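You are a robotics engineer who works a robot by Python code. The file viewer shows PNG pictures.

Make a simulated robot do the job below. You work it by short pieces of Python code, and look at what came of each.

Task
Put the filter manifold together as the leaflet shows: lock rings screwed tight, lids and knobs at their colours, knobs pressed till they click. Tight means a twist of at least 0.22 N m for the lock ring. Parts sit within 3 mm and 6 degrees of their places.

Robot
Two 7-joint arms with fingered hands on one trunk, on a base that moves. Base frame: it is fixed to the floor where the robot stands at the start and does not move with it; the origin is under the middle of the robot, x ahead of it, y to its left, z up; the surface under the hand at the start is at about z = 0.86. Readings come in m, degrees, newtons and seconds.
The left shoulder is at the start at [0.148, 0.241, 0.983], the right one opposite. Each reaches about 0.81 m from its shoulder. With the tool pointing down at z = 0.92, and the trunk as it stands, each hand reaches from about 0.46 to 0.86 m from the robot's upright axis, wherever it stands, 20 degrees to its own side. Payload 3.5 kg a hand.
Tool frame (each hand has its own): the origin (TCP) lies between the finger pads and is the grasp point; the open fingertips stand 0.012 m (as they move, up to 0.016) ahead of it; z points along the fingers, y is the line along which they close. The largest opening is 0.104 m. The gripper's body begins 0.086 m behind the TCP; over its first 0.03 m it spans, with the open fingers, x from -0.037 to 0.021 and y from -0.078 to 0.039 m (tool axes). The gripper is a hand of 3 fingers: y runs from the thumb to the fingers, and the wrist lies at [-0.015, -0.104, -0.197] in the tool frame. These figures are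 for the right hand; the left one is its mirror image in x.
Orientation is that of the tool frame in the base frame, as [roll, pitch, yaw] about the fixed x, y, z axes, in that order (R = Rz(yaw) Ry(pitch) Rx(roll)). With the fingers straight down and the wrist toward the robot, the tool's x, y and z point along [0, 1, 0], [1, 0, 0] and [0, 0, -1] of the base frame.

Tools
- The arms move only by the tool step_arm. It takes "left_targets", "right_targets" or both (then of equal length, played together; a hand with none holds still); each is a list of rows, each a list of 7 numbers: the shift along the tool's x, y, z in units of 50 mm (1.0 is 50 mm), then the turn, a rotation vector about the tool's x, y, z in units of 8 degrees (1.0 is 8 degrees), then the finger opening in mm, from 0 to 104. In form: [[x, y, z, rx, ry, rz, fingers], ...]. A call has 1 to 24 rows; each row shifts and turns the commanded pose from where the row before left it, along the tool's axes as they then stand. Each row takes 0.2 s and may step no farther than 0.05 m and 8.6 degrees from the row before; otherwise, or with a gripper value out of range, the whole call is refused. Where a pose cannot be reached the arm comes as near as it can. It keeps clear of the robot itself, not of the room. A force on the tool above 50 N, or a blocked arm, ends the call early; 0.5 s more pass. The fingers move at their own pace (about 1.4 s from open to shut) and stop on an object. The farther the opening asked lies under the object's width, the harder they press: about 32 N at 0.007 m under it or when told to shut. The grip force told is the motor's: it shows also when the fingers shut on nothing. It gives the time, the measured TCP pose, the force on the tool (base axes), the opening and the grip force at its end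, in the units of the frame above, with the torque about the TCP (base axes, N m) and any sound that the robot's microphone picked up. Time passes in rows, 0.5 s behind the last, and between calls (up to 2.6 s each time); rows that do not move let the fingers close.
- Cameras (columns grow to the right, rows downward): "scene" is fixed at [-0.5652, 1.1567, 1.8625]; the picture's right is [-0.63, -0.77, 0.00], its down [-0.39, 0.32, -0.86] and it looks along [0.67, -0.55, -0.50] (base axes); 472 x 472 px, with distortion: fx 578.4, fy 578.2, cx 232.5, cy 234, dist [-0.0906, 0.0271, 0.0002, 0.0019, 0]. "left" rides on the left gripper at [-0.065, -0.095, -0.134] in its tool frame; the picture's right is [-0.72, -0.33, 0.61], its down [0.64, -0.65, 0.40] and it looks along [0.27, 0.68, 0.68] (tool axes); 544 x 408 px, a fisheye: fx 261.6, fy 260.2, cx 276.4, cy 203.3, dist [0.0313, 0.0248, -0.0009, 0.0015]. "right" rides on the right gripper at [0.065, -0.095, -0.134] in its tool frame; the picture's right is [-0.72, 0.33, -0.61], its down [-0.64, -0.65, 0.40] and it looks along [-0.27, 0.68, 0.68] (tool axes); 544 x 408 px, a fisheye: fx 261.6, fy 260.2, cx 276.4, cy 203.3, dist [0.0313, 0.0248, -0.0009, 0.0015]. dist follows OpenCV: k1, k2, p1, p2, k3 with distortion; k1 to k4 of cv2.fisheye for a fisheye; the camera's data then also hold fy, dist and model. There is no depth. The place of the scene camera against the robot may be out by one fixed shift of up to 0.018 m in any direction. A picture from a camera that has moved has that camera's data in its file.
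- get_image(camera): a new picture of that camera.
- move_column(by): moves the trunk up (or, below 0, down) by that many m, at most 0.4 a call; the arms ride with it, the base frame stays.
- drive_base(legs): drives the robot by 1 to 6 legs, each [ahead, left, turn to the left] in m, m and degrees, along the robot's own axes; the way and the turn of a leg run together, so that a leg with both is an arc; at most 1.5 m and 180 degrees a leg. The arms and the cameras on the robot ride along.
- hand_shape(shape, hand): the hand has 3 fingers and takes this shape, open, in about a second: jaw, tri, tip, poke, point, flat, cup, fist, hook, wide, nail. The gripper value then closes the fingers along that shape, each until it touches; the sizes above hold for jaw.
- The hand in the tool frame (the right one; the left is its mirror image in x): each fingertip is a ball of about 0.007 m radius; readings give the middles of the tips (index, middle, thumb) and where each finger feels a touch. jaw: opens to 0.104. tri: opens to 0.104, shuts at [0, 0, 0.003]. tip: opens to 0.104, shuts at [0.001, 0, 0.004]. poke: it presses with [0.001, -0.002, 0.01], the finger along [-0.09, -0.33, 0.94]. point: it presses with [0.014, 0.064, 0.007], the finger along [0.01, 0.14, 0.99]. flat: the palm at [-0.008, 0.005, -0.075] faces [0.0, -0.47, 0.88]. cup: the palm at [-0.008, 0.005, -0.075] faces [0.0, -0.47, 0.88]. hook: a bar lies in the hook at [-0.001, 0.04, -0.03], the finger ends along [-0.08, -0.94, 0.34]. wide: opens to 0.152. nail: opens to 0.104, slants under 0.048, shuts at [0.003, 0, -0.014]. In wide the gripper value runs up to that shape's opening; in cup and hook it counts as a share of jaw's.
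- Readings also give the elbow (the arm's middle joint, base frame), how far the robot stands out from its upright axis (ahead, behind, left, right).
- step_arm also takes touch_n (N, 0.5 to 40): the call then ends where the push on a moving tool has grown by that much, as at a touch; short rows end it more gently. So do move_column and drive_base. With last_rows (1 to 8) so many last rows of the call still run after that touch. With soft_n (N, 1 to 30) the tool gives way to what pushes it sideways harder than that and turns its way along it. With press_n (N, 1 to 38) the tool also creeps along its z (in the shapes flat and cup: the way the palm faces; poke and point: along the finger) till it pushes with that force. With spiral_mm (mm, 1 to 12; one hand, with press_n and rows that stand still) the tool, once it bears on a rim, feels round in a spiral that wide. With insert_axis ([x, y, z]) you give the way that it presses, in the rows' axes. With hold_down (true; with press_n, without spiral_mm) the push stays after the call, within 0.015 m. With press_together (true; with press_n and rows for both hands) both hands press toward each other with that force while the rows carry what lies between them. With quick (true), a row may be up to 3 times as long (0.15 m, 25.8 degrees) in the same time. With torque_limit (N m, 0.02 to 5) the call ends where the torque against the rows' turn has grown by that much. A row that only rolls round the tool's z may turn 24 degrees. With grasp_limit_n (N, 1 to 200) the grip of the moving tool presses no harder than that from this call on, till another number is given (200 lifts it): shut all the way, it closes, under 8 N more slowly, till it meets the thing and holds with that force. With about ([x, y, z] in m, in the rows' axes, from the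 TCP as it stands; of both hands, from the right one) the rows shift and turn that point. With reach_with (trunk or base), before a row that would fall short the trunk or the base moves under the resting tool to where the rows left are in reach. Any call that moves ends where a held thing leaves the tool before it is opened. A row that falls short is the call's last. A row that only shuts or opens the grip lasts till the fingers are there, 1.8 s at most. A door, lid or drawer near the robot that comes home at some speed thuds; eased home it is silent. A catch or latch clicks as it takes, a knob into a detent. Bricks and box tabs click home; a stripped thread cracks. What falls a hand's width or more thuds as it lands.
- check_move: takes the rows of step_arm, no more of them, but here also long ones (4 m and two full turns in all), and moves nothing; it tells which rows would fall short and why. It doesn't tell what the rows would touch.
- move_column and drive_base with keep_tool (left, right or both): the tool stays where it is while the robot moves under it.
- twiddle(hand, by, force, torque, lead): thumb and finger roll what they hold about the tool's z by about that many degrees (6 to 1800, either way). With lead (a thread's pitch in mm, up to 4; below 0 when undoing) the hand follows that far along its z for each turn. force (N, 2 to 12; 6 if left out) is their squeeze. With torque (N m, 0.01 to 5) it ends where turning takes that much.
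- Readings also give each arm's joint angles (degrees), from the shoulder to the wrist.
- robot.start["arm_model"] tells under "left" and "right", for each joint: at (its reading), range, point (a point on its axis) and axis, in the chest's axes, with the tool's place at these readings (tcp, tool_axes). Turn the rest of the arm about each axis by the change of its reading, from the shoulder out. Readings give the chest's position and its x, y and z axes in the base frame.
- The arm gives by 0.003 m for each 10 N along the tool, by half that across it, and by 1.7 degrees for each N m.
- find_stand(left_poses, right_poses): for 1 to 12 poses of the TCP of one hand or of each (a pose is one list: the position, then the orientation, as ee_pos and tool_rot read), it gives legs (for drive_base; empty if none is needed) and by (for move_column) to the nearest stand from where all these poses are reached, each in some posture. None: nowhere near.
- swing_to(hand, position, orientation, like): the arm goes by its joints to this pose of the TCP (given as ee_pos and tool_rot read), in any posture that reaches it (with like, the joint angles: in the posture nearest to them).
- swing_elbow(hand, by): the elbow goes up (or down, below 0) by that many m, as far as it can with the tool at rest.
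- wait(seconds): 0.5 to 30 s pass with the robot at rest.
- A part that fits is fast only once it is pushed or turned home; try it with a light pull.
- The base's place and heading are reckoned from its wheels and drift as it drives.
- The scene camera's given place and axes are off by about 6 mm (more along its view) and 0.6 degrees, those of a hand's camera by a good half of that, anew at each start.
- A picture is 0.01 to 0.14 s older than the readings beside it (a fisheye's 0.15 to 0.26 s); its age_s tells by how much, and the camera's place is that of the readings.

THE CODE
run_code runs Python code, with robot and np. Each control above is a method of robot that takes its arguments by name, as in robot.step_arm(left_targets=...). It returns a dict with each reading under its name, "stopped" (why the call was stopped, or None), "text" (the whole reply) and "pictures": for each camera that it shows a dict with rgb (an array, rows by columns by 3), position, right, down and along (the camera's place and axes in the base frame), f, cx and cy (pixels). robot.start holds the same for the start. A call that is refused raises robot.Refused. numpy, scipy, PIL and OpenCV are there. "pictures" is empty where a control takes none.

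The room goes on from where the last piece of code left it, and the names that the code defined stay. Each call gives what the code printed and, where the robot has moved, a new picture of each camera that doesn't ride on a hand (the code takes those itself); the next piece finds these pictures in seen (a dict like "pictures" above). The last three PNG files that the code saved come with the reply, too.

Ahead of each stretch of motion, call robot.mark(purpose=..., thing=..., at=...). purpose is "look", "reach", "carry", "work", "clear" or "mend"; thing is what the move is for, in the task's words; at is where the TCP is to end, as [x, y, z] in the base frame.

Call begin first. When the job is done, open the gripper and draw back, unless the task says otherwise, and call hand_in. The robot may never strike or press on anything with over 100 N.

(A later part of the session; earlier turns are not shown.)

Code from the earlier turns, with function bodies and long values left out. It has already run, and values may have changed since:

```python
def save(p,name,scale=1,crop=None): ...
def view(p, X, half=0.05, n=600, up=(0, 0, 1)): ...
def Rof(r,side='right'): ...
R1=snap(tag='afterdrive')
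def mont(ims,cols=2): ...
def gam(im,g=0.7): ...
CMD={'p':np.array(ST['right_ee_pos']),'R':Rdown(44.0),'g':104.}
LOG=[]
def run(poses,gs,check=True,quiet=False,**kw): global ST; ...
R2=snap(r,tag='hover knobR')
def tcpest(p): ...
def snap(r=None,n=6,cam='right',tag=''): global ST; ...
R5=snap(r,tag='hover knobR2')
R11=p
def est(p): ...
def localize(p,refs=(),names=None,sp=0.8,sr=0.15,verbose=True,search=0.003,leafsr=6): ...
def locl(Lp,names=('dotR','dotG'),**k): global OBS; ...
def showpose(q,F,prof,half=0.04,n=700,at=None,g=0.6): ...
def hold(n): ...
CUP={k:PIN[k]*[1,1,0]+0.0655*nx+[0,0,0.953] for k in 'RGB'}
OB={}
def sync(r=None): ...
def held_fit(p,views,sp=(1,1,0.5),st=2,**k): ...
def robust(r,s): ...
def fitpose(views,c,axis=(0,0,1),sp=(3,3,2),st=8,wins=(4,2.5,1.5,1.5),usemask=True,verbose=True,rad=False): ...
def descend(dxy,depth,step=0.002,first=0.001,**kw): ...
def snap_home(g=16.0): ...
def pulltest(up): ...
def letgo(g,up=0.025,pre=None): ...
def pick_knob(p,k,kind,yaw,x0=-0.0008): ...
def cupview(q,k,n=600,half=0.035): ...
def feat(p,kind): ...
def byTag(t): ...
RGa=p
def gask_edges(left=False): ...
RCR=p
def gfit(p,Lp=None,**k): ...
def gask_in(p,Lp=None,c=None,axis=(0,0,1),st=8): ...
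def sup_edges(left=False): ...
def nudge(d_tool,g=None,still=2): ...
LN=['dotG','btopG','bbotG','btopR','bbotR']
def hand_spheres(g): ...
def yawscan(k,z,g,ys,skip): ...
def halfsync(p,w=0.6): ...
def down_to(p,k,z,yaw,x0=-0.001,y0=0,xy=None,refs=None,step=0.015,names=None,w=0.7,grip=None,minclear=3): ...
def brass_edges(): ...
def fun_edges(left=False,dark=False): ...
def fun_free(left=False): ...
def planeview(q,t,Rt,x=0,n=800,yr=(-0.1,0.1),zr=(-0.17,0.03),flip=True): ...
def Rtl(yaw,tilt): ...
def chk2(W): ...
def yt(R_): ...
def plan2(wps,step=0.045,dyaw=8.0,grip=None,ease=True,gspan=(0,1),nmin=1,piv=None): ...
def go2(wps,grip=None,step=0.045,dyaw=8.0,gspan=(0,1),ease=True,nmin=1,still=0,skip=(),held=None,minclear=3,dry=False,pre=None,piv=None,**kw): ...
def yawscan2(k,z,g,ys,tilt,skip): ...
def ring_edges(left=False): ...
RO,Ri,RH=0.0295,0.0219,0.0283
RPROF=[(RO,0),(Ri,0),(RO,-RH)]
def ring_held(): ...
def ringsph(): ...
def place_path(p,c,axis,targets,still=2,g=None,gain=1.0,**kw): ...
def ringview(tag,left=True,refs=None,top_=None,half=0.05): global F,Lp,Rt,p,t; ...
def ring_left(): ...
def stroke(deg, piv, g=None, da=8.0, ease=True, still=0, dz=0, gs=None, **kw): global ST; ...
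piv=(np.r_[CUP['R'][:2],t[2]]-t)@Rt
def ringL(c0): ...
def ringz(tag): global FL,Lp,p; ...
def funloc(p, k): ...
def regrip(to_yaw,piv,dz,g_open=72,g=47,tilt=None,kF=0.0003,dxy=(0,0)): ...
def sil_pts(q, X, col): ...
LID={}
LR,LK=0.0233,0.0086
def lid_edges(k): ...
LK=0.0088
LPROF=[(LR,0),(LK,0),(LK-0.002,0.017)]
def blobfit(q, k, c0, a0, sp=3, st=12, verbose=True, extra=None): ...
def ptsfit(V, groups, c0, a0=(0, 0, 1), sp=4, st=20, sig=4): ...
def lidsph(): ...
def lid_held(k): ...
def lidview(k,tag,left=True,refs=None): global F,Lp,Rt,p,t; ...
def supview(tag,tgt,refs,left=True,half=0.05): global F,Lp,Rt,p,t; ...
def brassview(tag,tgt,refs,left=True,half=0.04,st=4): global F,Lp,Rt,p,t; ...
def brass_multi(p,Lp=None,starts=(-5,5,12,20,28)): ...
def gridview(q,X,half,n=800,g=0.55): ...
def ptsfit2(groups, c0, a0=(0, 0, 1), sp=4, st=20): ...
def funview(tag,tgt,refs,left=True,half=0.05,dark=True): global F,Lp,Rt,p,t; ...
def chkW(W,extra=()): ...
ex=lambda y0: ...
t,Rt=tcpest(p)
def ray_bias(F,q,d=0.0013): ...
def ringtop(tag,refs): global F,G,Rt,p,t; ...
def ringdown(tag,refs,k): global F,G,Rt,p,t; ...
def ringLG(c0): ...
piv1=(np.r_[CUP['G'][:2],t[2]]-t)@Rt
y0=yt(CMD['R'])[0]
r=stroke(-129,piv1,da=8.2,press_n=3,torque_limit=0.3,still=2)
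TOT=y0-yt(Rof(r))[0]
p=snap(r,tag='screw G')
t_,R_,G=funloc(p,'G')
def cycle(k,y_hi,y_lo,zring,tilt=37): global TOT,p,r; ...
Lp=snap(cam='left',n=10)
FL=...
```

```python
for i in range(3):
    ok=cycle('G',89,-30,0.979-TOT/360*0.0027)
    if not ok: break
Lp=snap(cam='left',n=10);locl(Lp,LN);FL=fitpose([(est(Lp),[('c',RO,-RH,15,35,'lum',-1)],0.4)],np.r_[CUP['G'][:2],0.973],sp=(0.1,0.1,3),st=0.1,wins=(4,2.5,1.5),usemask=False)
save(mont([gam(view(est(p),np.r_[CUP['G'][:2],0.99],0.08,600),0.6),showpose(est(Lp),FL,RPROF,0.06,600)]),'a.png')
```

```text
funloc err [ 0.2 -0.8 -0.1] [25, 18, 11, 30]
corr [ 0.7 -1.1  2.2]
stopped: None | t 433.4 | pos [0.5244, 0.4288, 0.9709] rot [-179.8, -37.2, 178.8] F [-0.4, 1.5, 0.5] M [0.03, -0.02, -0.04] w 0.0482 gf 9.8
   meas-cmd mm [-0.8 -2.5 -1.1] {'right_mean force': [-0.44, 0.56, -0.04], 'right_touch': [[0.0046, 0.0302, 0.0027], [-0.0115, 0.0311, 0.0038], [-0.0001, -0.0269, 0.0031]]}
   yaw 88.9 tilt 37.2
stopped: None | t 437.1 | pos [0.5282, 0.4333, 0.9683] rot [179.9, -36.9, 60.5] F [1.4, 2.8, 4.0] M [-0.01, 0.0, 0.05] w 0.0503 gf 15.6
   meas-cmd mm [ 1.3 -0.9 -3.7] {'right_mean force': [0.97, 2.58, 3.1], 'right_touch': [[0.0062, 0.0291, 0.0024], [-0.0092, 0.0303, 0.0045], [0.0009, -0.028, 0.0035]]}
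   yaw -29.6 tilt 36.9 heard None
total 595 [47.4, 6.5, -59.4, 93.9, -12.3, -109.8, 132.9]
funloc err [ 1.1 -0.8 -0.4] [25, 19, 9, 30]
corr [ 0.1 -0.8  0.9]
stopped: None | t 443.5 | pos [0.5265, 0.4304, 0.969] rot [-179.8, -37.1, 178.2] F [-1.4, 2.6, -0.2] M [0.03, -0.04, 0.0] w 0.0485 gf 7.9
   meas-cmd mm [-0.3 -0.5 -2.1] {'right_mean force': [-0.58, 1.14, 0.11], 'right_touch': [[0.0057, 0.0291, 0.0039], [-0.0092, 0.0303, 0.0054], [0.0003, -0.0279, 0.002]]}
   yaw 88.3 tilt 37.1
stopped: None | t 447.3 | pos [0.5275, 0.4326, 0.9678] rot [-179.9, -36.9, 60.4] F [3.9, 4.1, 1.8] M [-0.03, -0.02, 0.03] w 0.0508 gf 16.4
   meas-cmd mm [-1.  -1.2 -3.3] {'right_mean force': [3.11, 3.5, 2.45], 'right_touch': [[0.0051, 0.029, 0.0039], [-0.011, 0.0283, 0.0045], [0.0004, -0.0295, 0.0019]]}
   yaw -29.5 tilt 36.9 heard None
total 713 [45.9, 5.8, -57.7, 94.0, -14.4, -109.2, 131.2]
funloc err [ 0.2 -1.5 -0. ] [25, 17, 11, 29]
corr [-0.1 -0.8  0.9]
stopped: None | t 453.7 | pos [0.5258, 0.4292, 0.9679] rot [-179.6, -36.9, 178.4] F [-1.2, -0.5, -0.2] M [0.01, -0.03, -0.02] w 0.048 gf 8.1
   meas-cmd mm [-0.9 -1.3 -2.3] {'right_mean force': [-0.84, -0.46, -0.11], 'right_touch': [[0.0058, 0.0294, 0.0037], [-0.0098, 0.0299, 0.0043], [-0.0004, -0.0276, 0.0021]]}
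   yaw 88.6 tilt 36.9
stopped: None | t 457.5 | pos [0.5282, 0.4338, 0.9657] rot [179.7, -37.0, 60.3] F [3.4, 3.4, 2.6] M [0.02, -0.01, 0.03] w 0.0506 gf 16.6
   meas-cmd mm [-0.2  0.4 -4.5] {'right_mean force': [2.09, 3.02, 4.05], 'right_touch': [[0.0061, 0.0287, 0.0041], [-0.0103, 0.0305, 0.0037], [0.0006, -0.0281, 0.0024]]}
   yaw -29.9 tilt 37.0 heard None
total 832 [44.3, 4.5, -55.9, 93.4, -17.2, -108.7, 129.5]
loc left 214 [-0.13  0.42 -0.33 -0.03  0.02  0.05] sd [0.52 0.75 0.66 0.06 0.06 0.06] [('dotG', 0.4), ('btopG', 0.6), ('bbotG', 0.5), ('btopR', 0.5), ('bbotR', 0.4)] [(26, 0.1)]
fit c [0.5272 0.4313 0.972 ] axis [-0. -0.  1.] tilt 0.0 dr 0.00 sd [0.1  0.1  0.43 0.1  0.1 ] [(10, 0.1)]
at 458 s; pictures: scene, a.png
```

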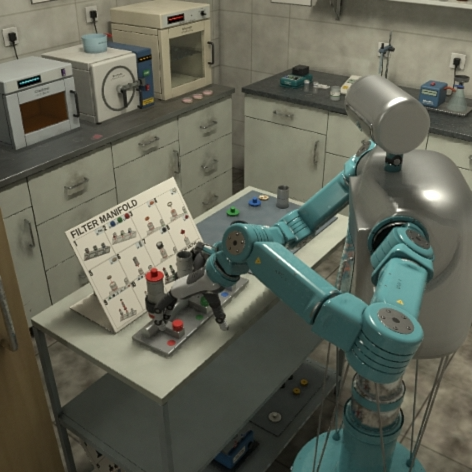

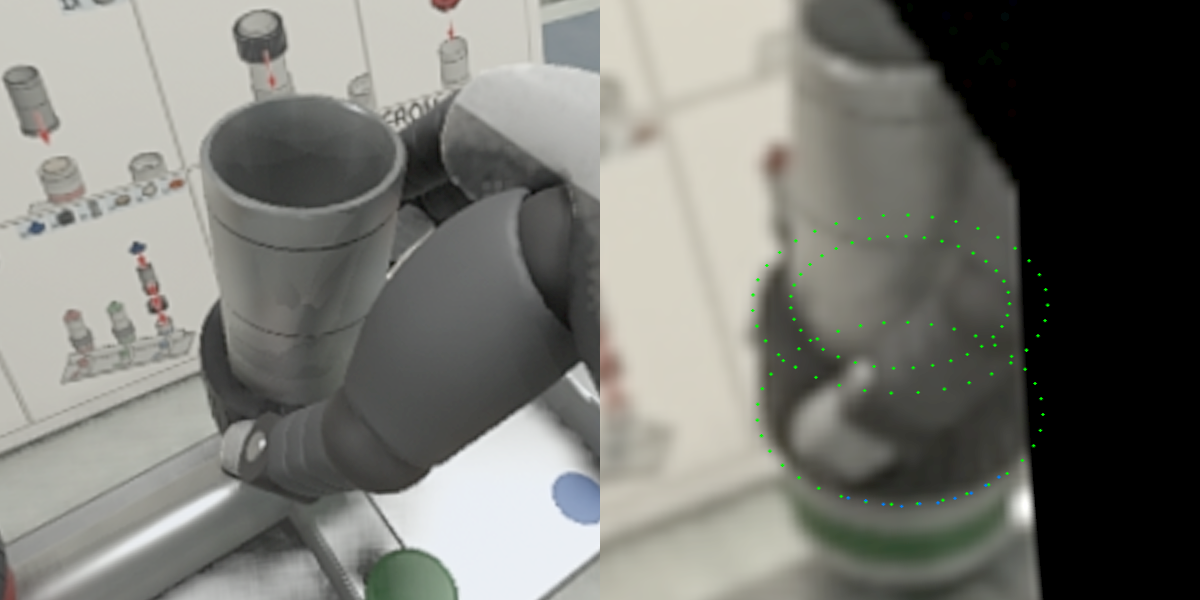

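```python
print(r['right_elbow'])
ok=cycle('G',89,-30,0.979-TOT/360*0.0027);print(r['right_elbow'])
```

```text
[0.4287, 0.1081, 1.0386]
funloc err [ 1.  -0.6 -0.3] [25, 17, 12, 30]
corr [ 0.  -1.1  1.8]
stopped: None | t 463.7 | pos [0.5254, 0.4315, 0.9684] rot [179.7, -36.9, 179.1] F [-1.4, 1.5, 0.2] M [0.03, -0.04, 0.03] w 0.0495 gf 14.7
   meas-cmd mm [-1.7  0.1 -1.5] {'right_mean force': [-0.7, -0.47, -0.01], 'right_touch': [[0.0054, 0.0282, 0.0029], [-0.0109, 0.0297, 0.0043], [0.0, -0.0287, 0.0025]]}
   yaw 88.9 tilt 36.9
stopped: stopped in row 16 (right hand): the torque grew by the amount asked; the commanded pose is now the measured one | t 467.5 | pos [0.5262, 0.4336, 0.968] rot [-179.8, -37.2, 66.2] F [1.4, -0.7, 1.1] M [-0.03, -0.05, 0.23] w 0.0503 gf 15.3
   meas-cmd mm [-2.6 -0.8 -1.9] {'right_touch': [[0.0061, 0.0282, 0.0045], [-0.0103, 0.0304, 0.0047], [-0.0016, -0.0275, 0.0016]], 'stopped in row 16 (right hand)': 'the torque grew by the amount asked; the commanded pose is now the measured one'}
   yaw -23.7 tilt 37.2 heard None
total 944 [42.8, 7.4, -54.8, 97.5, -15.6, -104.2, 125.1]
[0.4376, 0.0952, 1.0352]
at 467 s; pictures: scene
```

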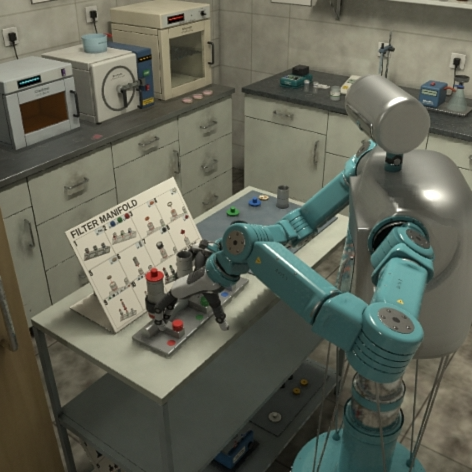

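```python
r=stroke(-2.2,piv,da=1.1,ease=False,torque_limit=0.2,still=2)
print(r['right_moment'],r.get('right_mean force'))
Lp=snap(cam='left',n=10);locl(Lp,LN);FL=fitpose([(est(Lp),[('c',RO,-RH,15,35,'lum',-1)],0.4)],np.r_[CUP['G'][:2],0.972],sp=(0.1,0.1,3),st=0.1,wins=(4,2.5,1.5),usemask=False)
```

```text
stopped: None | t 468.9 | pos [0.526, 0.4337, 0.9681] rot [179.6, -37.3, 64.5] F [3.5, 1.5, -0.5] M [-0.04, -0.11, 0.38] w 0.0503 gf 14.7
   meas-cmd mm [-0.3  0.1  0.1] {'right_mean force': [3.13, 1.35, -0.09], 'right_touch': [[0.0057, 0.0292, 0.004], [-0.0105, 0.0303, 0.0049], [-0.0018, -0.0278, 0.0018]]}
   yaw -25.7 tilt 37.3 heard None
[-0.04, -0.11, 0.38] [3.13, 1.35, -0.09]
loc left 216 [-0.09  0.25 -0.3  -0.05  0.01  0.06] sd [0.51 0.74 0.66 0.06 0.06 0.06] [('dotG', 0.3), ('btopG', 0.5), ('bbotG', 0.6), ('btopR', 0.4), ('bbotR', 0.4)] [(26, 0.1)]
fit c [0.5272 0.4313 0.9713] axis [-0. -0.  1.] tilt 0.0 dr 0.00 sd [0.1  0.1  0.43 0.1  0.1 ] [(9, 0.09)]
at 469 s; pictures: scene
```

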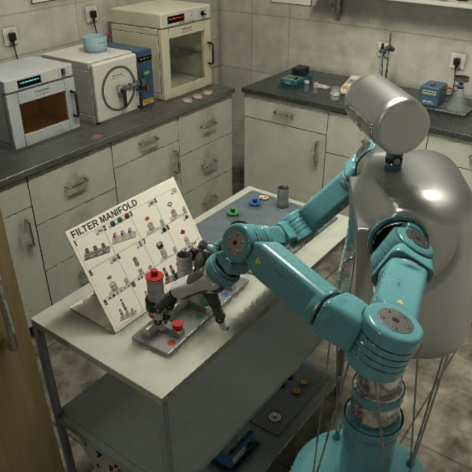

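```python
OB['funG']=[CUP['G'][0],CUP['G'][1],0.0215,0.96,1.038];OB['ringG']=[CUP['G'][0],CUP['G'][1],0.0295,0.942,0.971]
robot.mark(purpose='clear',thing='lock ring',at=[0.51,0.385,1.0])
c0=CMD['p'].copy();Rc=CMD['R'].copy()
r=run([(c0,Rc)]*3,[54.,64.,74.],check=False);sync(r)
c=CMD['p']+CMD['R']@piv;L=LID['G'];y0=yt(CMD['R'])[0];h_=np.array([-np.sin(np.radians(y0)),np.cos(np.radians(y0))])
W=[(*(c[:2]-0.012*h_),c[2]+0.010,y0,37),(*(c[:2]-0.055*h_),1.0,y0+2,36),(0.56,0.27,1.04,-18,25),(0.77,0.06,1.01,-8,7),(L[0]-0.008,L[1]+0.004,0.955,-5,0),(L[0],L[1],0.935,-5,0),(L[0],L[1],0.922,-5,0)]
go2(W,grip=40,gspan=(0.35,0.9),piv=piv,dry=True)
robot.mark(purpose='reach',thing='green lid',at=[0.864,-0.0155,0.891])
r=go2(W,grip=40,gspan=(0.35,0.9),piv=piv,still=2);print(r['right_joint angles'],r['right_elbow'])
p=snap(r,tag='hover lidG');localize(p,[R5,R2,RGa])
F=fitpose([(est(p),lid_edges('G'),0.35)],LID['G'],sp=(3,3,0.5),st=0.1,wins=(6,4,2.5,1.5,1.2))
t,Rt=tcpest(p);print('lid in tool',(F['c']-t)@Rt*1000)
save(mont([showpose(est(p),F,LPROF,0.05,600),gam(view(est(p),F['c'],0.05,600),0.6)]),'a.png')
```

```text
stopped: None | t 470.5 | pos [0.5257, 0.4335, 0.9682] rot [180.0, -37.3, 63.7] F [-0.2, 0.8, 0.1] M [-0.01, -0.01, -0.01] w 0.0744 gf 0.0
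   meas-cmd mm [-0.6 -0.1  0.2] {'right_mean force': [0.95, 0.54, 0.11]}
rows 16 clearance {'cupG': (10.6, 0, 5), 'funG': (13.6, 0, 0), 'ringG': (5.8, 0, 0)}
None
rows 16 clearance {'cupG': (10.6, 0, 5), 'funG': (13.6, 0, 0), 'ringG': (5.8, 0, 0)}
stopped: None | t 474.2 | pos [0.8636, -0.0131, 0.9168] rot [-179.9, 0.1, 85.0] F [-0.6, 0.4, -0.1] M [-0.02, 0.01, -0.01] w 0.04 gf 0.1
   meas-cmd mm [ 0.4  0.9 -4.3] {'right_mean force': [0.09, 0.25, -0.44]}
[28.9, 32.8, 24.3, 73.9, 6.2, -74.7, 17.8] [0.4904, -0.07, 1.0489]
loc right 217 [-1.15  0.73  0.6   0.02  0.05 -0.02] sd [0.27 0.4  0.5  0.15 0.15 0.21] [('ring2', 0.4)] []
fit c [ 0.8635 -0.015   0.8772] axis [ 0.     -0.0002  1.    ] tilt 0.0 dr -0.00 sd [0.26 0.17 0.43 0.1  0.1 ] [(23, 0.18), (17, 0.19), (16, 0.18), (5, 0.1)]
lid in tool [-2.4559  1.421  40.2371]
at 474 s; pictures: scene, a.png
```

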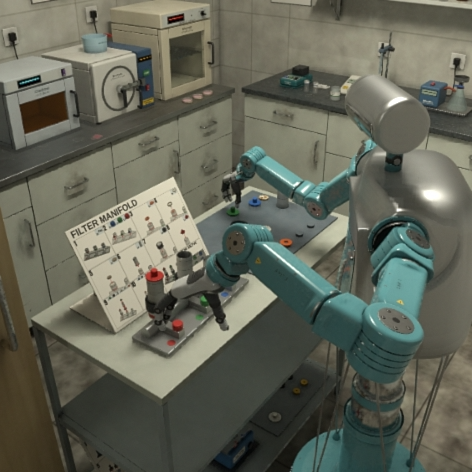

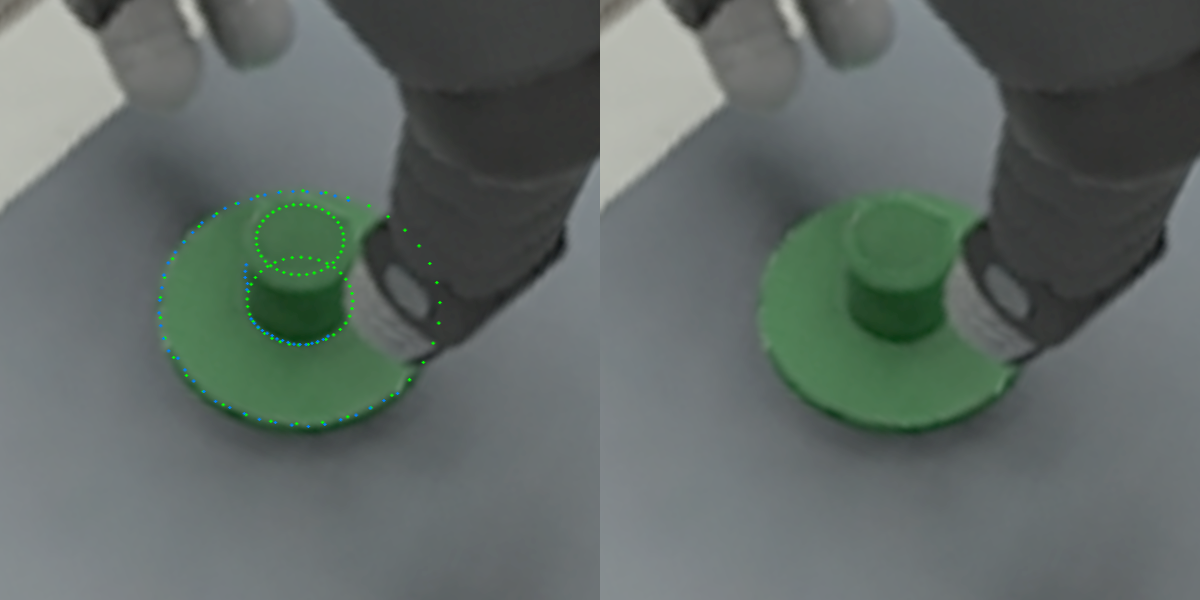

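```python
halfsync(p,0.8);L=F['c'].copy();pl=np.array([-0.0012,0.0015,0])
r=go2([(L[0],L[1],0.906,-5,0),(L[0],L[1],L[2]+0.0138,-5,0)],piv=pl,step=0.012,skip=['lidG','lkG'],still=2,grip=36)
p=snap(r,tag='at lidG');localize(p,[])
F=fitpose([(est(p),lid_edges('G'),0.35)],L,sp=(2,2,0.7),st=0.1,wins=(4,2.5,1.5,1.2))
t,Rt=tcpest(p);print('lid in tool',(F['c']-t)@Rt*1000,r['right_elbow'])
save(showpose(est(p),F,LPROF,0.05,600)['rgb'],'a.png')
```

```text
rows 4 clearance {}
stopped: None | t 475.5 | pos [0.8636, -0.0143, 0.8912] rot [-179.9, 0.1, 85.0] F [0.5, -0.2, 0.0] M [0.03, 0.03, 0.0] w 0.0365 gf 0.2
   meas-cmd mm [ 1.4 -0.6  0.2] {'right_mean force': [0.28, -0.41, -0.11]}
loc right 218 [-1.54  0.76 -1.03 -0.03 -0.05 -0.02] sd [0.27 0.39 0.42 0.15 0.15 0.21] [('ring2', 0.4)] []
fit c [ 0.8637 -0.0149  0.8773] axis [0. 0. 1.] tilt 0.0 dr -0.00 sd [0.42 0.25 0.58 0.1  0.1 ] [(14, 0.19), (11, 0.27), (15, 0.15), (4, 0.43)]
lid in tool [-1.221   1.8176 12.8699] [0.4879, -0.0701, 1.039]
at 476 s; pictures: scene, a.png
```

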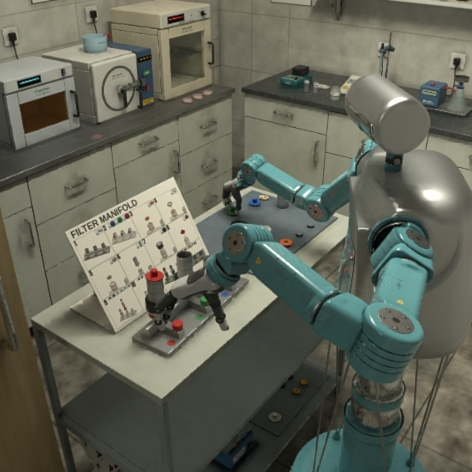

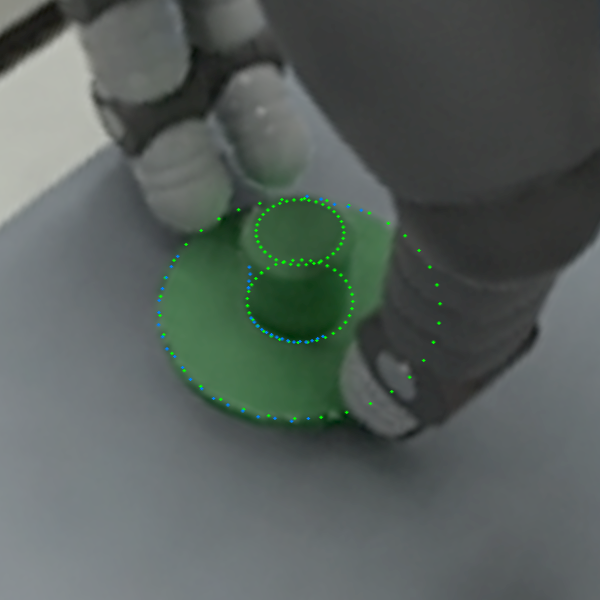

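```python
c=CMD['p'].copy();Rc=CMD['R'].copy()
r=run([(c,Rc)]*6,[30.,25.,20.,16.,11.5,11.5],check=False)
T=r.get('right_touch');print(T)
p=snap(r,tag='grip lidG');localize(p,[]);t,Rt=tcpest(p)
def lid_held(k):
    col={'R':'red','G':'green','B':'blue'}[k]
    return [('c',LR,0,265,30,col),('c',LR,0,85,15,col),('c',LR,-0.0025,0,60,col),('c',LK-0.0004,0.0163,200,55,col)]
F=fitpose([(est(p),lid_held('G'),0.35)],t+Rt@[-0.0025,0.0025,0.0125],sp=(1.5,1.5,1),st=3,wins=(5,4,2.5,1.5,1.2),usemask=False)
print('lid in tool',(F['c']-t)@Rt*1000,F['R'][:,2]@Rt)
save(mont([showpose(est(p),F,[(LR,0),(LK-0.0004,0.0163)],0.04,600),gam(view(est(p),F['c'],0.04,600),0.6)]),'a.png')
```

```text
stopped: None | t 477.6 | pos [0.8617, -0.0138, 0.8922] rot [180.0, 0.2, 85.0] F [0.1, 0.6, 0.5] M [-0.03, -0.04, -0.01] w 0.0117 gf 9.9
   meas-cmd mm [-0.5 -0.1  1.2] {'right_mean force': [0.15, 0.31, 0.22], 'right_touch': [None, [-0.0101, 0.0101, 0.0034], [0.0002, -0.0019, 0.0006]]}
[None, [-0.0101, 0.0101, 0.0034], [0.0002, -0.0019, 0.0006]]
loc right 219 [ 0.51  0.29 -0.98 -0.03 -0.05 -0.08] sd [0.26 0.38 0.42 0.15 0.15 0.2 ] [('ring2', 0.2)] []
fit c [ 0.8626 -0.0233  0.8795] axis [ 0.039  -0.0503  0.998 ] tilt 3.7 dr -0.00 sd [0.43 0.42 0.84 1.64 2.06] [(5, 0.28), (6, 0.16), (16, 0.29)]
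lid in tool [-9.6547  1.2432 11.7201] [-0.0506  0.0443 -0.9977]
at 478 s; pictures: scene, a.png
```

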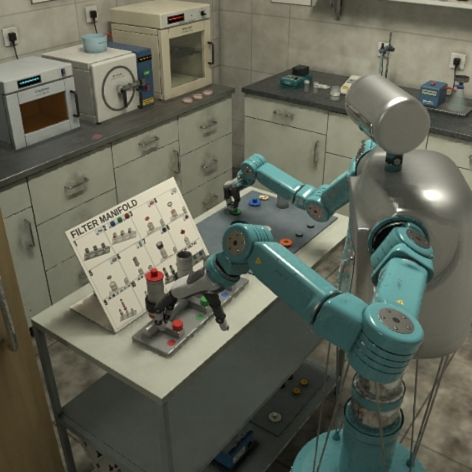

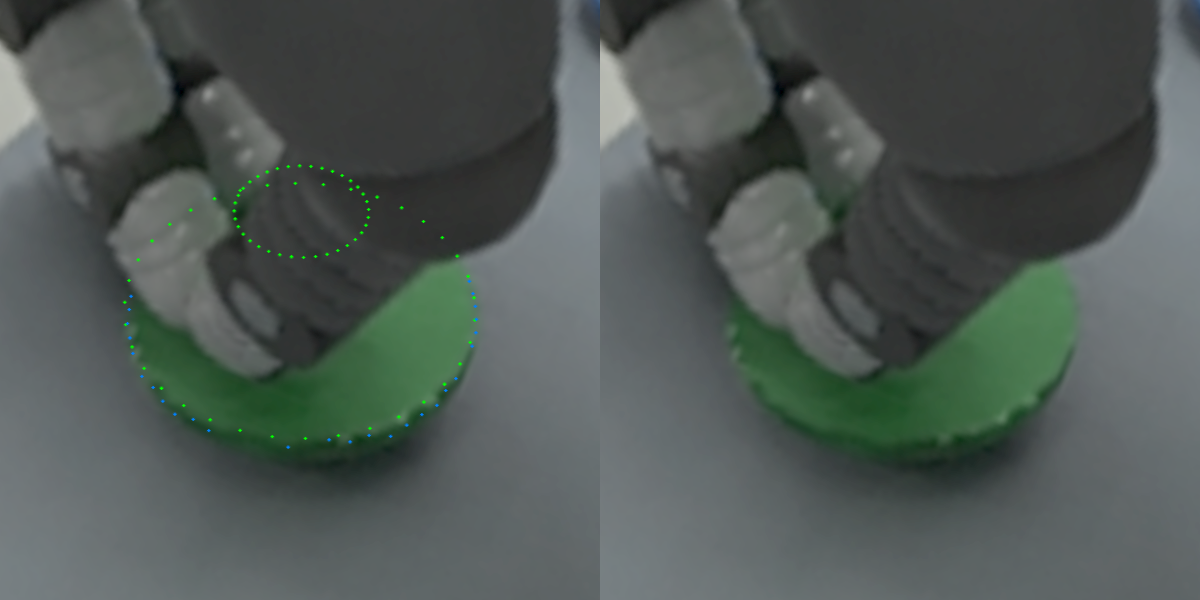

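```python
robot.mark(purpose='mend',thing='green lid',at=[0.863,-0.023,0.891])
c=CMD['p'].copy();Rc=CMD['R'].copy();sh=Rc@np.array([-0.007,0,0])
r=run([(c,Rc),(c,Rc),(c+[0,0,0.003],Rc),(c+[0,0,0.012]+0.5*sh,Rc),(c+[0,0,0.018]+sh,Rc)],[17.,26.,36.,44.,50.],check=False)
r=robot.hand_shape(shape='tri',hand='right');ST=r;LOG.append(r['text']);CMD['g']=104.;print(r['right_fingertips'])
r=run(*(lambda a:(a[0],[60.,34.,34.]))(hold(3)),check=False);print(r['right_fingertips'])
p=snap(r,tag='hover lidG b');localize(p,[])
F=fitpose([(est(p),lid_edges('G'),0.35)],np.r_[F['c'][:2],0.8772],sp=(3,3,0.5),st=0.1,wins=(6,4,2.5,1.5,1.2))
t,Rt=tcpest(p);print('lid in tool',(F['c']-t)@Rt*1000)
save(mont([showpose(est(p),F,LPROF,0.05,600),gam(view(est(p),F['c'],0.05,600),0.6)]),'a.png')
```

```text
stopped: None | t 479.9 | pos [0.8626, -0.0205, 0.9094] rot [180.0, 0.1, 85.0] F [-0.1, 0.3, -0.3] M [-0.01, -0.01, -0.01] w 0.0487 gf 0.1
   meas-cmd mm [1.1 0.1 0.4] {}
[[0.0093, 0.058, 0.0031], [-0.0085, 0.0579, 0.0042], [-0.0005, -0.0592, 0.0011]]
stopped: None | t 483.0 | pos [0.8625, -0.0205, 0.9093] rot [-179.9, 0.1, 85.0] F [-0.1, 0.7, -1.2] M [0.02, 0.0, 0.02] w 0.0338 gf 0.0
   meas-cmd mm [1.  0.1 0.3] {'right_mean force': [0.04, -0.02, -0.14]}
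[[0.0079, 0.0238, 0.0047], [-0.009, 0.0239, 0.0029], [0.0003, -0.0254, 0.0035]]
loc right 220 [-0.9   0.79 -1.41 -0.03 -0.05 -0.03] sd [0.29 0.39 0.54 0.15 0.15 0.21] [('ring2', 0.3)] []
fit c [ 0.8618 -0.026   0.8772] axis [ 0.0001 -0.0002  1.    ] tilt 0.0 dr -0.00 sd [0.31 0.2  0.46 0.1  0.1 ] [(21, 0.16), (13, 0.24), (9, 0.1), (5, 0.12)]
lid in tool [-6.2168  0.7978 30.7406]
at 483 s; pictures: scene, a.png
```

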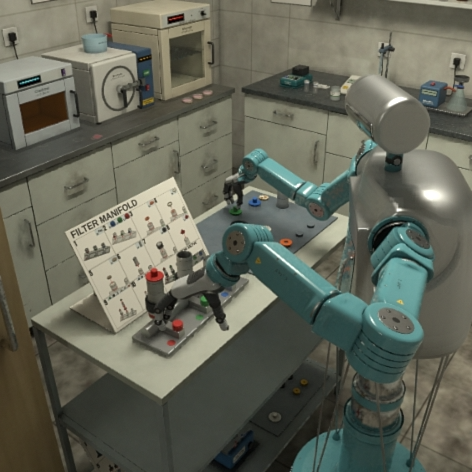

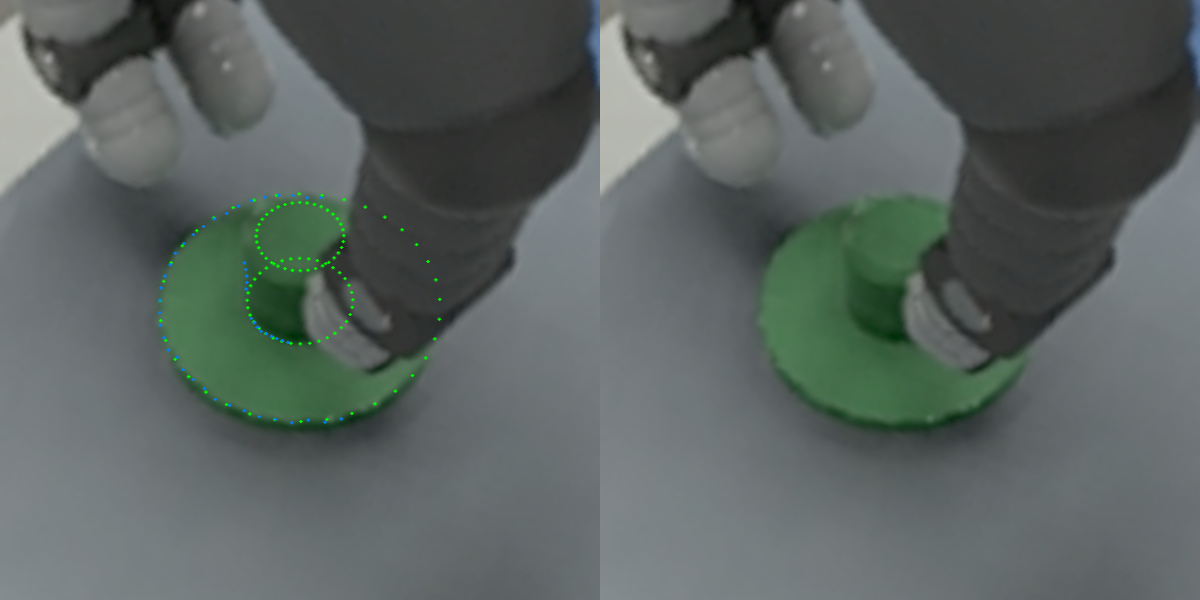

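```python
halfsync(p,0.7);L=F['c'].copy();pl=np.array([-0.0003,0.0015,0])
r=go2([(L[0],L[1],0.902,-5,0),(L[0],L[1],L[2]+0.0142,-5,0)],piv=pl,step=0.007,skip=['lidG','lkG'],still=2)
p=snap(r,tag='at lidG b');localize(p,[])
F=fitpose([(est(p),lid_edges('G'),0.35)],L,sp=(2,2,0.7),st=0.1,wins=(4,2.5,1.5,1.2))
t,Rt=tcpest(p);print('lid in tool',(F['c']-t)@Rt*1000)
save(showpose(est(p),F,LPROF,0.05,600)['rgb'],'a.png')
```

```text
rows 4 clearance {}
stopped: None | t 484.3 | pos [0.8622, -0.0272, 0.8921] rot [-179.9, 0.1, 84.8] F [0.3, -0.1, -0.2] M [-0.02, -0.02, 0.0] w 0.0338 gf 0.0
   meas-cmd mm [ 1.8 -1.6  0.7] {'right_mean force': [-0.51, 0.52, -0.2]}
loc right 221 [-1.04  0.23  0.35  0.02  0.02  0.05] sd [0.29 0.37 0.43 0.15 0.14 0.2 ] [('ring2', 0.3)] []
fit c [ 0.8615 -0.0261  0.877 ] axis [ 0.0001 -0.0002  1.    ] tilt 0.0 dr -0.00 sd [0.39 0.22 0.56 0.1  0.1 ] [(19, 0.29), (12, 0.17), (14, 0.08), (5, 0.42)]
lid in tool [ 0.8715  0.3472 15.4086]
at 484 s; pictures: scene, a.png
```

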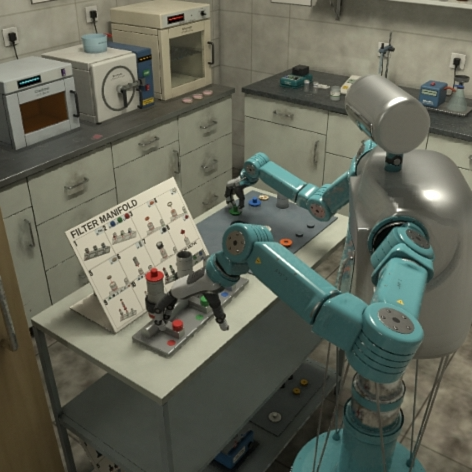

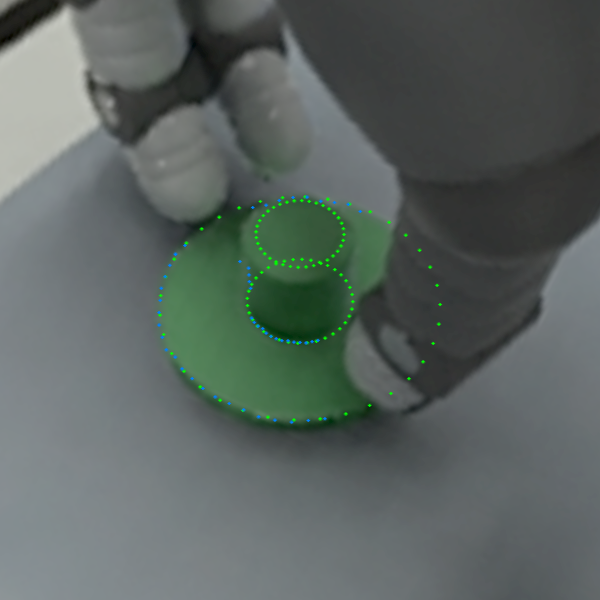

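```python
c=CMD['p']+CMD['R']@np.array([0.0008,-0.0005,0.0014]);Rc=CMD['R'].copy()
r=run([(c,Rc)]*6,[28.,23.,19.,15.,11.,11.],check=False)
T=r.get('right_touch');print(T,r['right_fingertips'])
p=snap(r,tag='grip lidG b');localize(p,[]);t,Rt=tcpest(p)
F=fitpose([(est(p),lid_held('G'),0.35)],t+Rt@[0,0.002,0.0125],sp=(1.5,1.5,1),st=3,wins=(5,4,2.5,1.5,1.2),usemask=False)
print('lid in tool',(F['c']-t)@Rt*1000,F['R'][:,2]@Rt)
save(mont([showpose(est(p),F,[(LR,0),(LK-0.0004,0.0163)],0.04,600),gam(view(est(p),F['c'],0.04,600),0.6)]),'a.png')
```

```text
stopped: None | t 486.6 | pos [0.8619, -0.0264, 0.8935] rot [179.9, 0.0, 84.8] F [0.1, 0.8, 2.0] M [0.0, -0.02, -0.01] w 0.0141 gf 17.6
   meas-cmd mm [ 2.  -1.6  3.5] {'right_mean force': [-0.09, -0.14, 0.74], 'right_touch': [[0.0055, 0.0093, 0.0029], [-0.0074, 0.0112, 0.0027], [-0.0002, -0.0049, 0.0006]]}
[[0.0055, 0.0093, 0.0029], [-0.0074, 0.0112, 0.0027], [-0.0002, -0.0049, 0.0006]] [[0.0091, 0.0109, 0.0032], [-0.0092, 0.0147, 0.003], [0.0005, -0.0098, 0.0009]]
loc right 222 [-0.82  0.23 -1.21 -0.04 -0.06  0.04] sd [0.27 0.37 0.44 0.15 0.15 0.2 ] [('ring2', 0.3)] []
fit c [ 0.8642 -0.0281  0.8787] axis [-0.0008 -0.0235  0.9997] tilt 1.3 dr -0.00 sd [0.38 0.3  0.49 1.7  1.71] [(7, 0.35), (5, 0.13), (17, 0.26), (16, 0.16)]
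lid in tool [-1.5855  3.2224 13.5764] [-0.0241  0.0041 -0.9997]
at 487 s; pictures: scene, a.png
```

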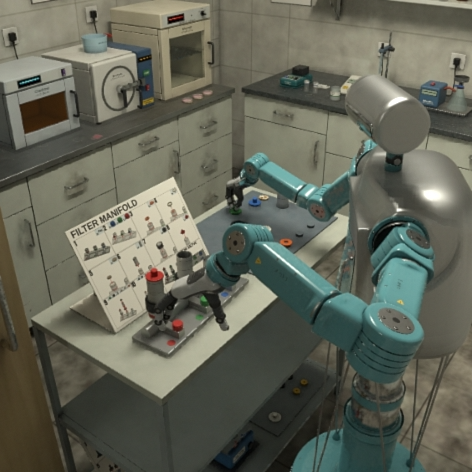

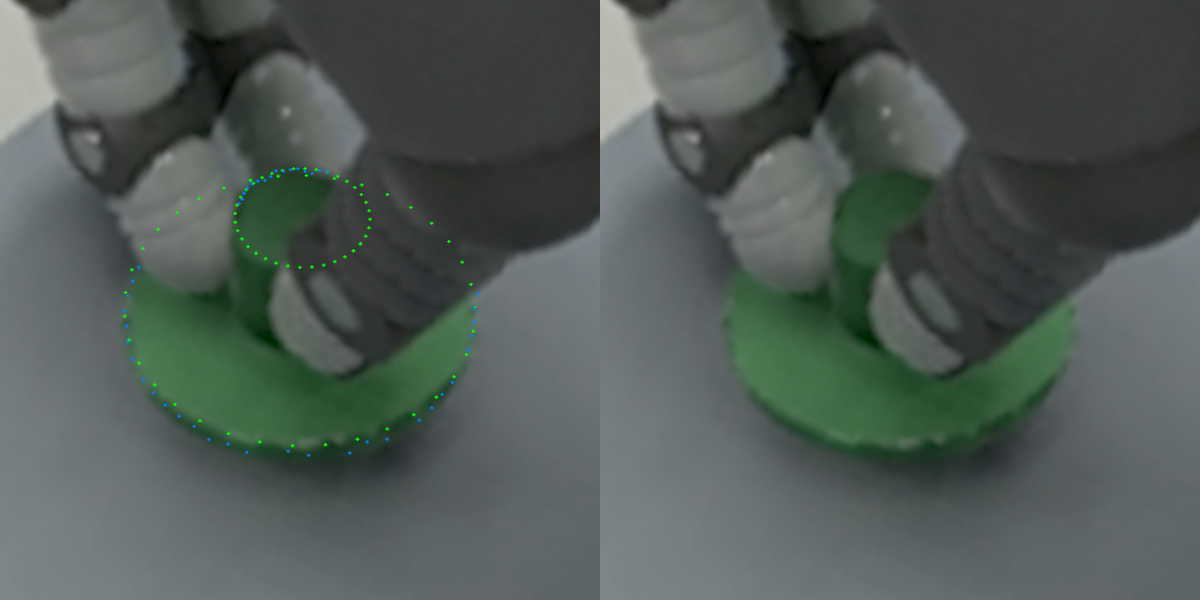

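```python
HELD=((F['c']-t)@Rt,F['R'][:,2]@Rt);halfsync(p,0.7)
OB.pop('lidG');OB.pop('lkG');hl=lidsph();c=F['c'];top=np.r_[CUP['G'][:2],1.0376]
W=[(c[0],c[1],0.905,-5,0),(c[0]-0.04,c[1]+0.035,0.98,-1,0),(0.64,0.23,1.06,22,0),(top[0]+0.015,top[1]-0.04,1.08,38,0),(top[0],top[1],1.07,40,0),(top[0],top[1],1.059,40,0)]
go2(W,piv=HELD[0],held=hl,dry=True)
robot.mark(purpose='carry',thing='green lid',at=[0.527,0.431,1.053])
r=go2(W,piv=HELD[0],held=hl,still=2);print(r.get('right_touch'),r['right_joint angles'],r['right_elbow'])
lidview('G','lid over G',left=False,refs=[R11,R1,RCR])
```

```text
rows 16 clearance {'funG': (9.6, 15, 20)}
None
rows 16 clearance {'funG': (9.6, 15, 20)}
stopped: None | t 490.4 | pos [0.5225, 0.4267, 1.0767] rot [179.9, 0.1, 130.1] F [-0.4, 0.2, -0.4] M [0.0, -0.02, -0.03] w 0.0146 gf 16.9
   meas-cmd mm [-1.2 -3.8  4.1] {'right_mean force': [0.01, 0.53, -0.6], 'right_touch': [[0.0062, 0.0085, 0.0028], [-0.006, 0.0105, 0.0031], [-0.0006, -0.0046, 0.0014]]}
[[0.0062, 0.0085, 0.0028], [-0.006, 0.0105, 0.0031], [-0.0006, -0.0046, 0.0014]] [68.4, 16.9, -53.2, 100.4, 30.3, -104.2, 58.4] [0.5231, 0.1108, 1.1442]
loc right 223 [ 1.   -1.2   0.85 -0.08  0.22  0.01] sd [0.15 0.13 0.14 0.04 0.05 0.03] [('dotR', 0.4), ('dotG', 0.7), ('dotB', 0.6), ('btopR', 0.9), ('bbotR', 0.8), ('btopB', 1.4), ('bbotB', 1.1)] [(18, 0.3), (45, 0.2)]
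fit c [0.5268 0.4259 1.0637] axis [-0.0041 -0.0074  1.    ] tilt 0.5 dr -0.00 sd [0.36 0.17 0.41 1.36 1.63] [(4, 0.25), (3, 0.1), (20, 0.28), (18, 0.21)]
lid in tool [-1.8293  2.8564 13.8313] [-0.0034 -0.01   -0.9999] off [-0.3853 -5.4052 26.1151]
at 490 s; pictures: scene, a.png
```

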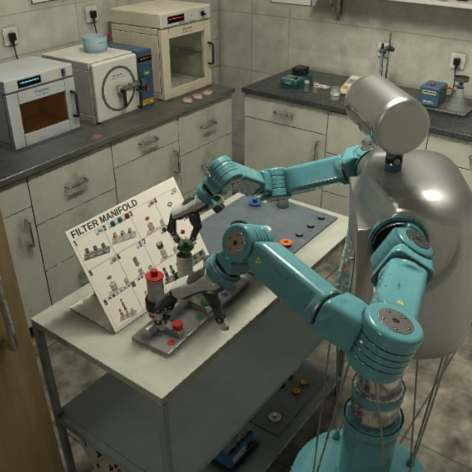

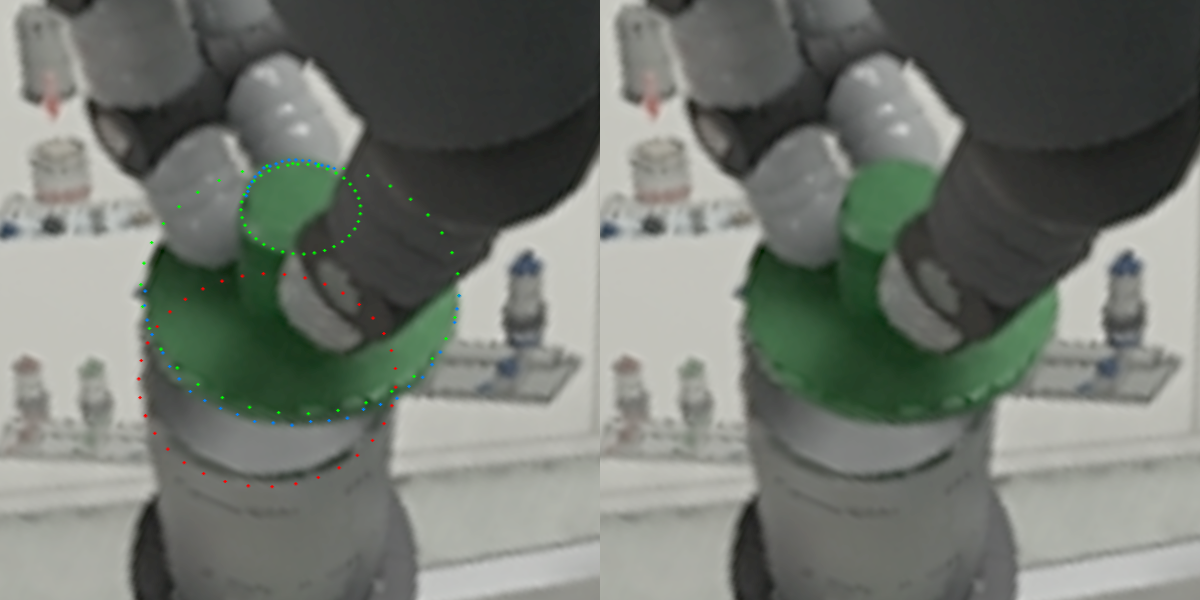

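```python
HELD=((F['c']-t)@Rt,F['R'][:,2]@Rt);c=ray_bias(F,est(p),0.001);xy=c[:2]+0.78*(top[:2]-c[:2])
r=place_path(p,c,[0,0,1],[(np.r_[c[:2]+0.6*(xy-c[:2]),c[2]-0.002],1),(np.r_[xy,c[2]-0.005],1),(np.r_[xy,top[2]+0.0165],1)],still=2)
lidview('G','lid near G',left=False,refs=[R11,R1,RCR])
```

```text
stopped: None | t 491.5 | pos [0.5251, 0.4322, 1.0673] rot [179.9, 0.1, 130.1] F [0.3, 0.1, 0.0] M [0.01, 0.02, 0.01] w 0.0146 gf 16.7
   meas-cmd mm [ 1.5 -2.4  3.6] {'right_mean force': [0.06, 0.26, -0.4], 'right_touch': [[0.0046, 0.0088, 0.0025], [-0.006, 0.011, 0.0033], [-0.0001, -0.0052, 0.0022]]}
loc right 224 [-1.3  -0.15  0.1   0.02  0.28 -0.01] sd [0.14 0.12 0.13 0.04 0.04 0.03] [('dotR', 0.5), ('dotG', 0.9), ('dotB', 0.5), ('btopR', 1.1), ('bbotR', 1.0), ('btopB', 1.2), ('bbotB', 1.2)] [(18, 0.3), (43, 0.2)]
fit c [0.5272 0.4324 1.0536] axis [-0.0146  0.0158  0.9998] tilt 1.2 dr -0.00 sd [0.34 0.16 0.39 1.37 1.54] [(5, 0.21), (3, 0.15), (20, 0.2), (16, 0.1)]
lid in tool [-1.989   2.8372 13.8036] [ 0.0231 -0.0028 -0.9997] off [-0.0027  1.0245 15.9848]
at 492 s; pictures: scene, a.png
```

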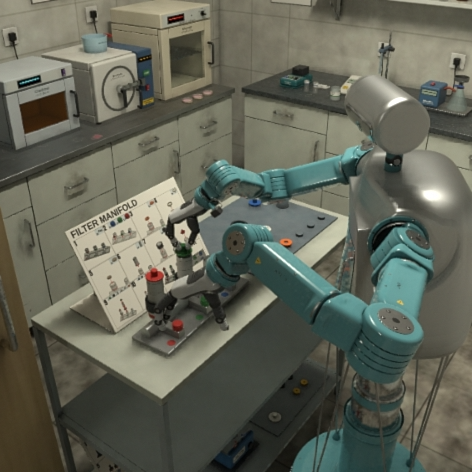

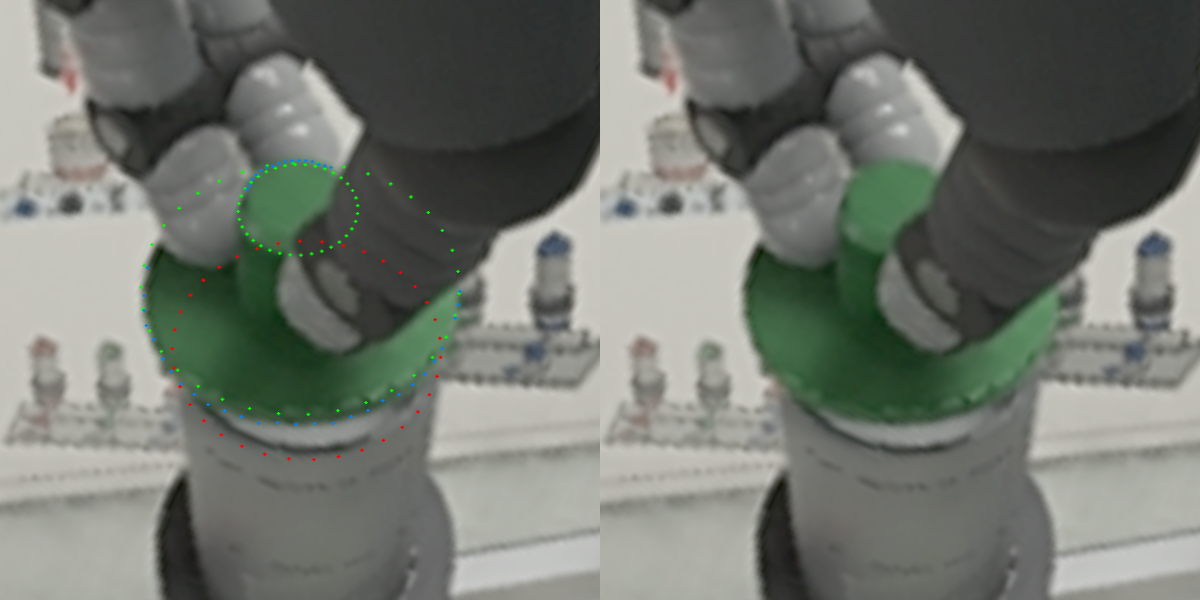

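```python
HELD=((F['c']-t)@Rt,F['R'][:,2]@Rt)
r=descend((-0.0005,-0.0009),0.022,step=0.0025,touch_n=8);print(r.get('heard'))
lidview('G','lid on G',left=True,refs=[R11,R1,RCR])
```

```text
stopped: stopped in row 9 (right hand): the force on the tool changed by as much as was asked; the commanded pose now lies on the row's line, as far along as the tool got | t 493.9 | pos [0.5228, 0.431, 1.0545] rot [179.8, 0.1, 130.1] F [0.4, 0.5, 1.6] M [0.01, -0.07, -0.01] w 0.0147 gf 19.3
   meas-cmd mm [-0.3 -2.7 12.8] {'right_touch': [[0.0051, 0.0095, 0.0027], [-0.0057, 0.011, 0.005], [-0.0002, -0.006, 0.0014]], 'stopped in row 9 (right hand)': "the force on the tool changed by as much as was asked; the commanded pose now lies on the row's line, as far along as the tool got"}
sunk 12.8
None
loc right 225 [0.88 0.59 1.53 0.04 0.28 0.06] sd [0.12 0.11 0.13 0.04 0.04 0.03] [('dotR', 0.3), ('dotG', 0.8), ('dotB', 0.6), ('btopR', 1.1), ('bbotR', 1.2), ('btopG', 3.3), ('bbotG', 1.0), ('btopB', 1.0), ('bbotB', 1.4)] [(17, 0.3), (40, 0.2)]
fit c [0.5271 0.4316 1.0426] axis [-0.0264  0.0467  0.9986] tilt 3.1 dr 0.00 sd [0.34 0.15 0.39 1.24 1.6 ] [(7, 0.32), (3, 0.14), (20, 0.19), (14, 0.09)]
lid in tool [-2.2306  2.5968 13.4055] [ 0.0546  0.0102 -0.9985] off [-0.1373  0.2492  5.0248]
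loc left 226 [ 0.1   0.29 -0.72 -0.05  0.02  0.08] sd [0.52 0.75 0.7  0.06 0.07 0.06] [('dotG', 0.4), ('btopG', 0.5), ('bbotG', 0.6), ('btopR', 0.5), ('bbotR', 0.4)] [(25, 0.1)]
at 494 s; pictures: scene, a.png
```

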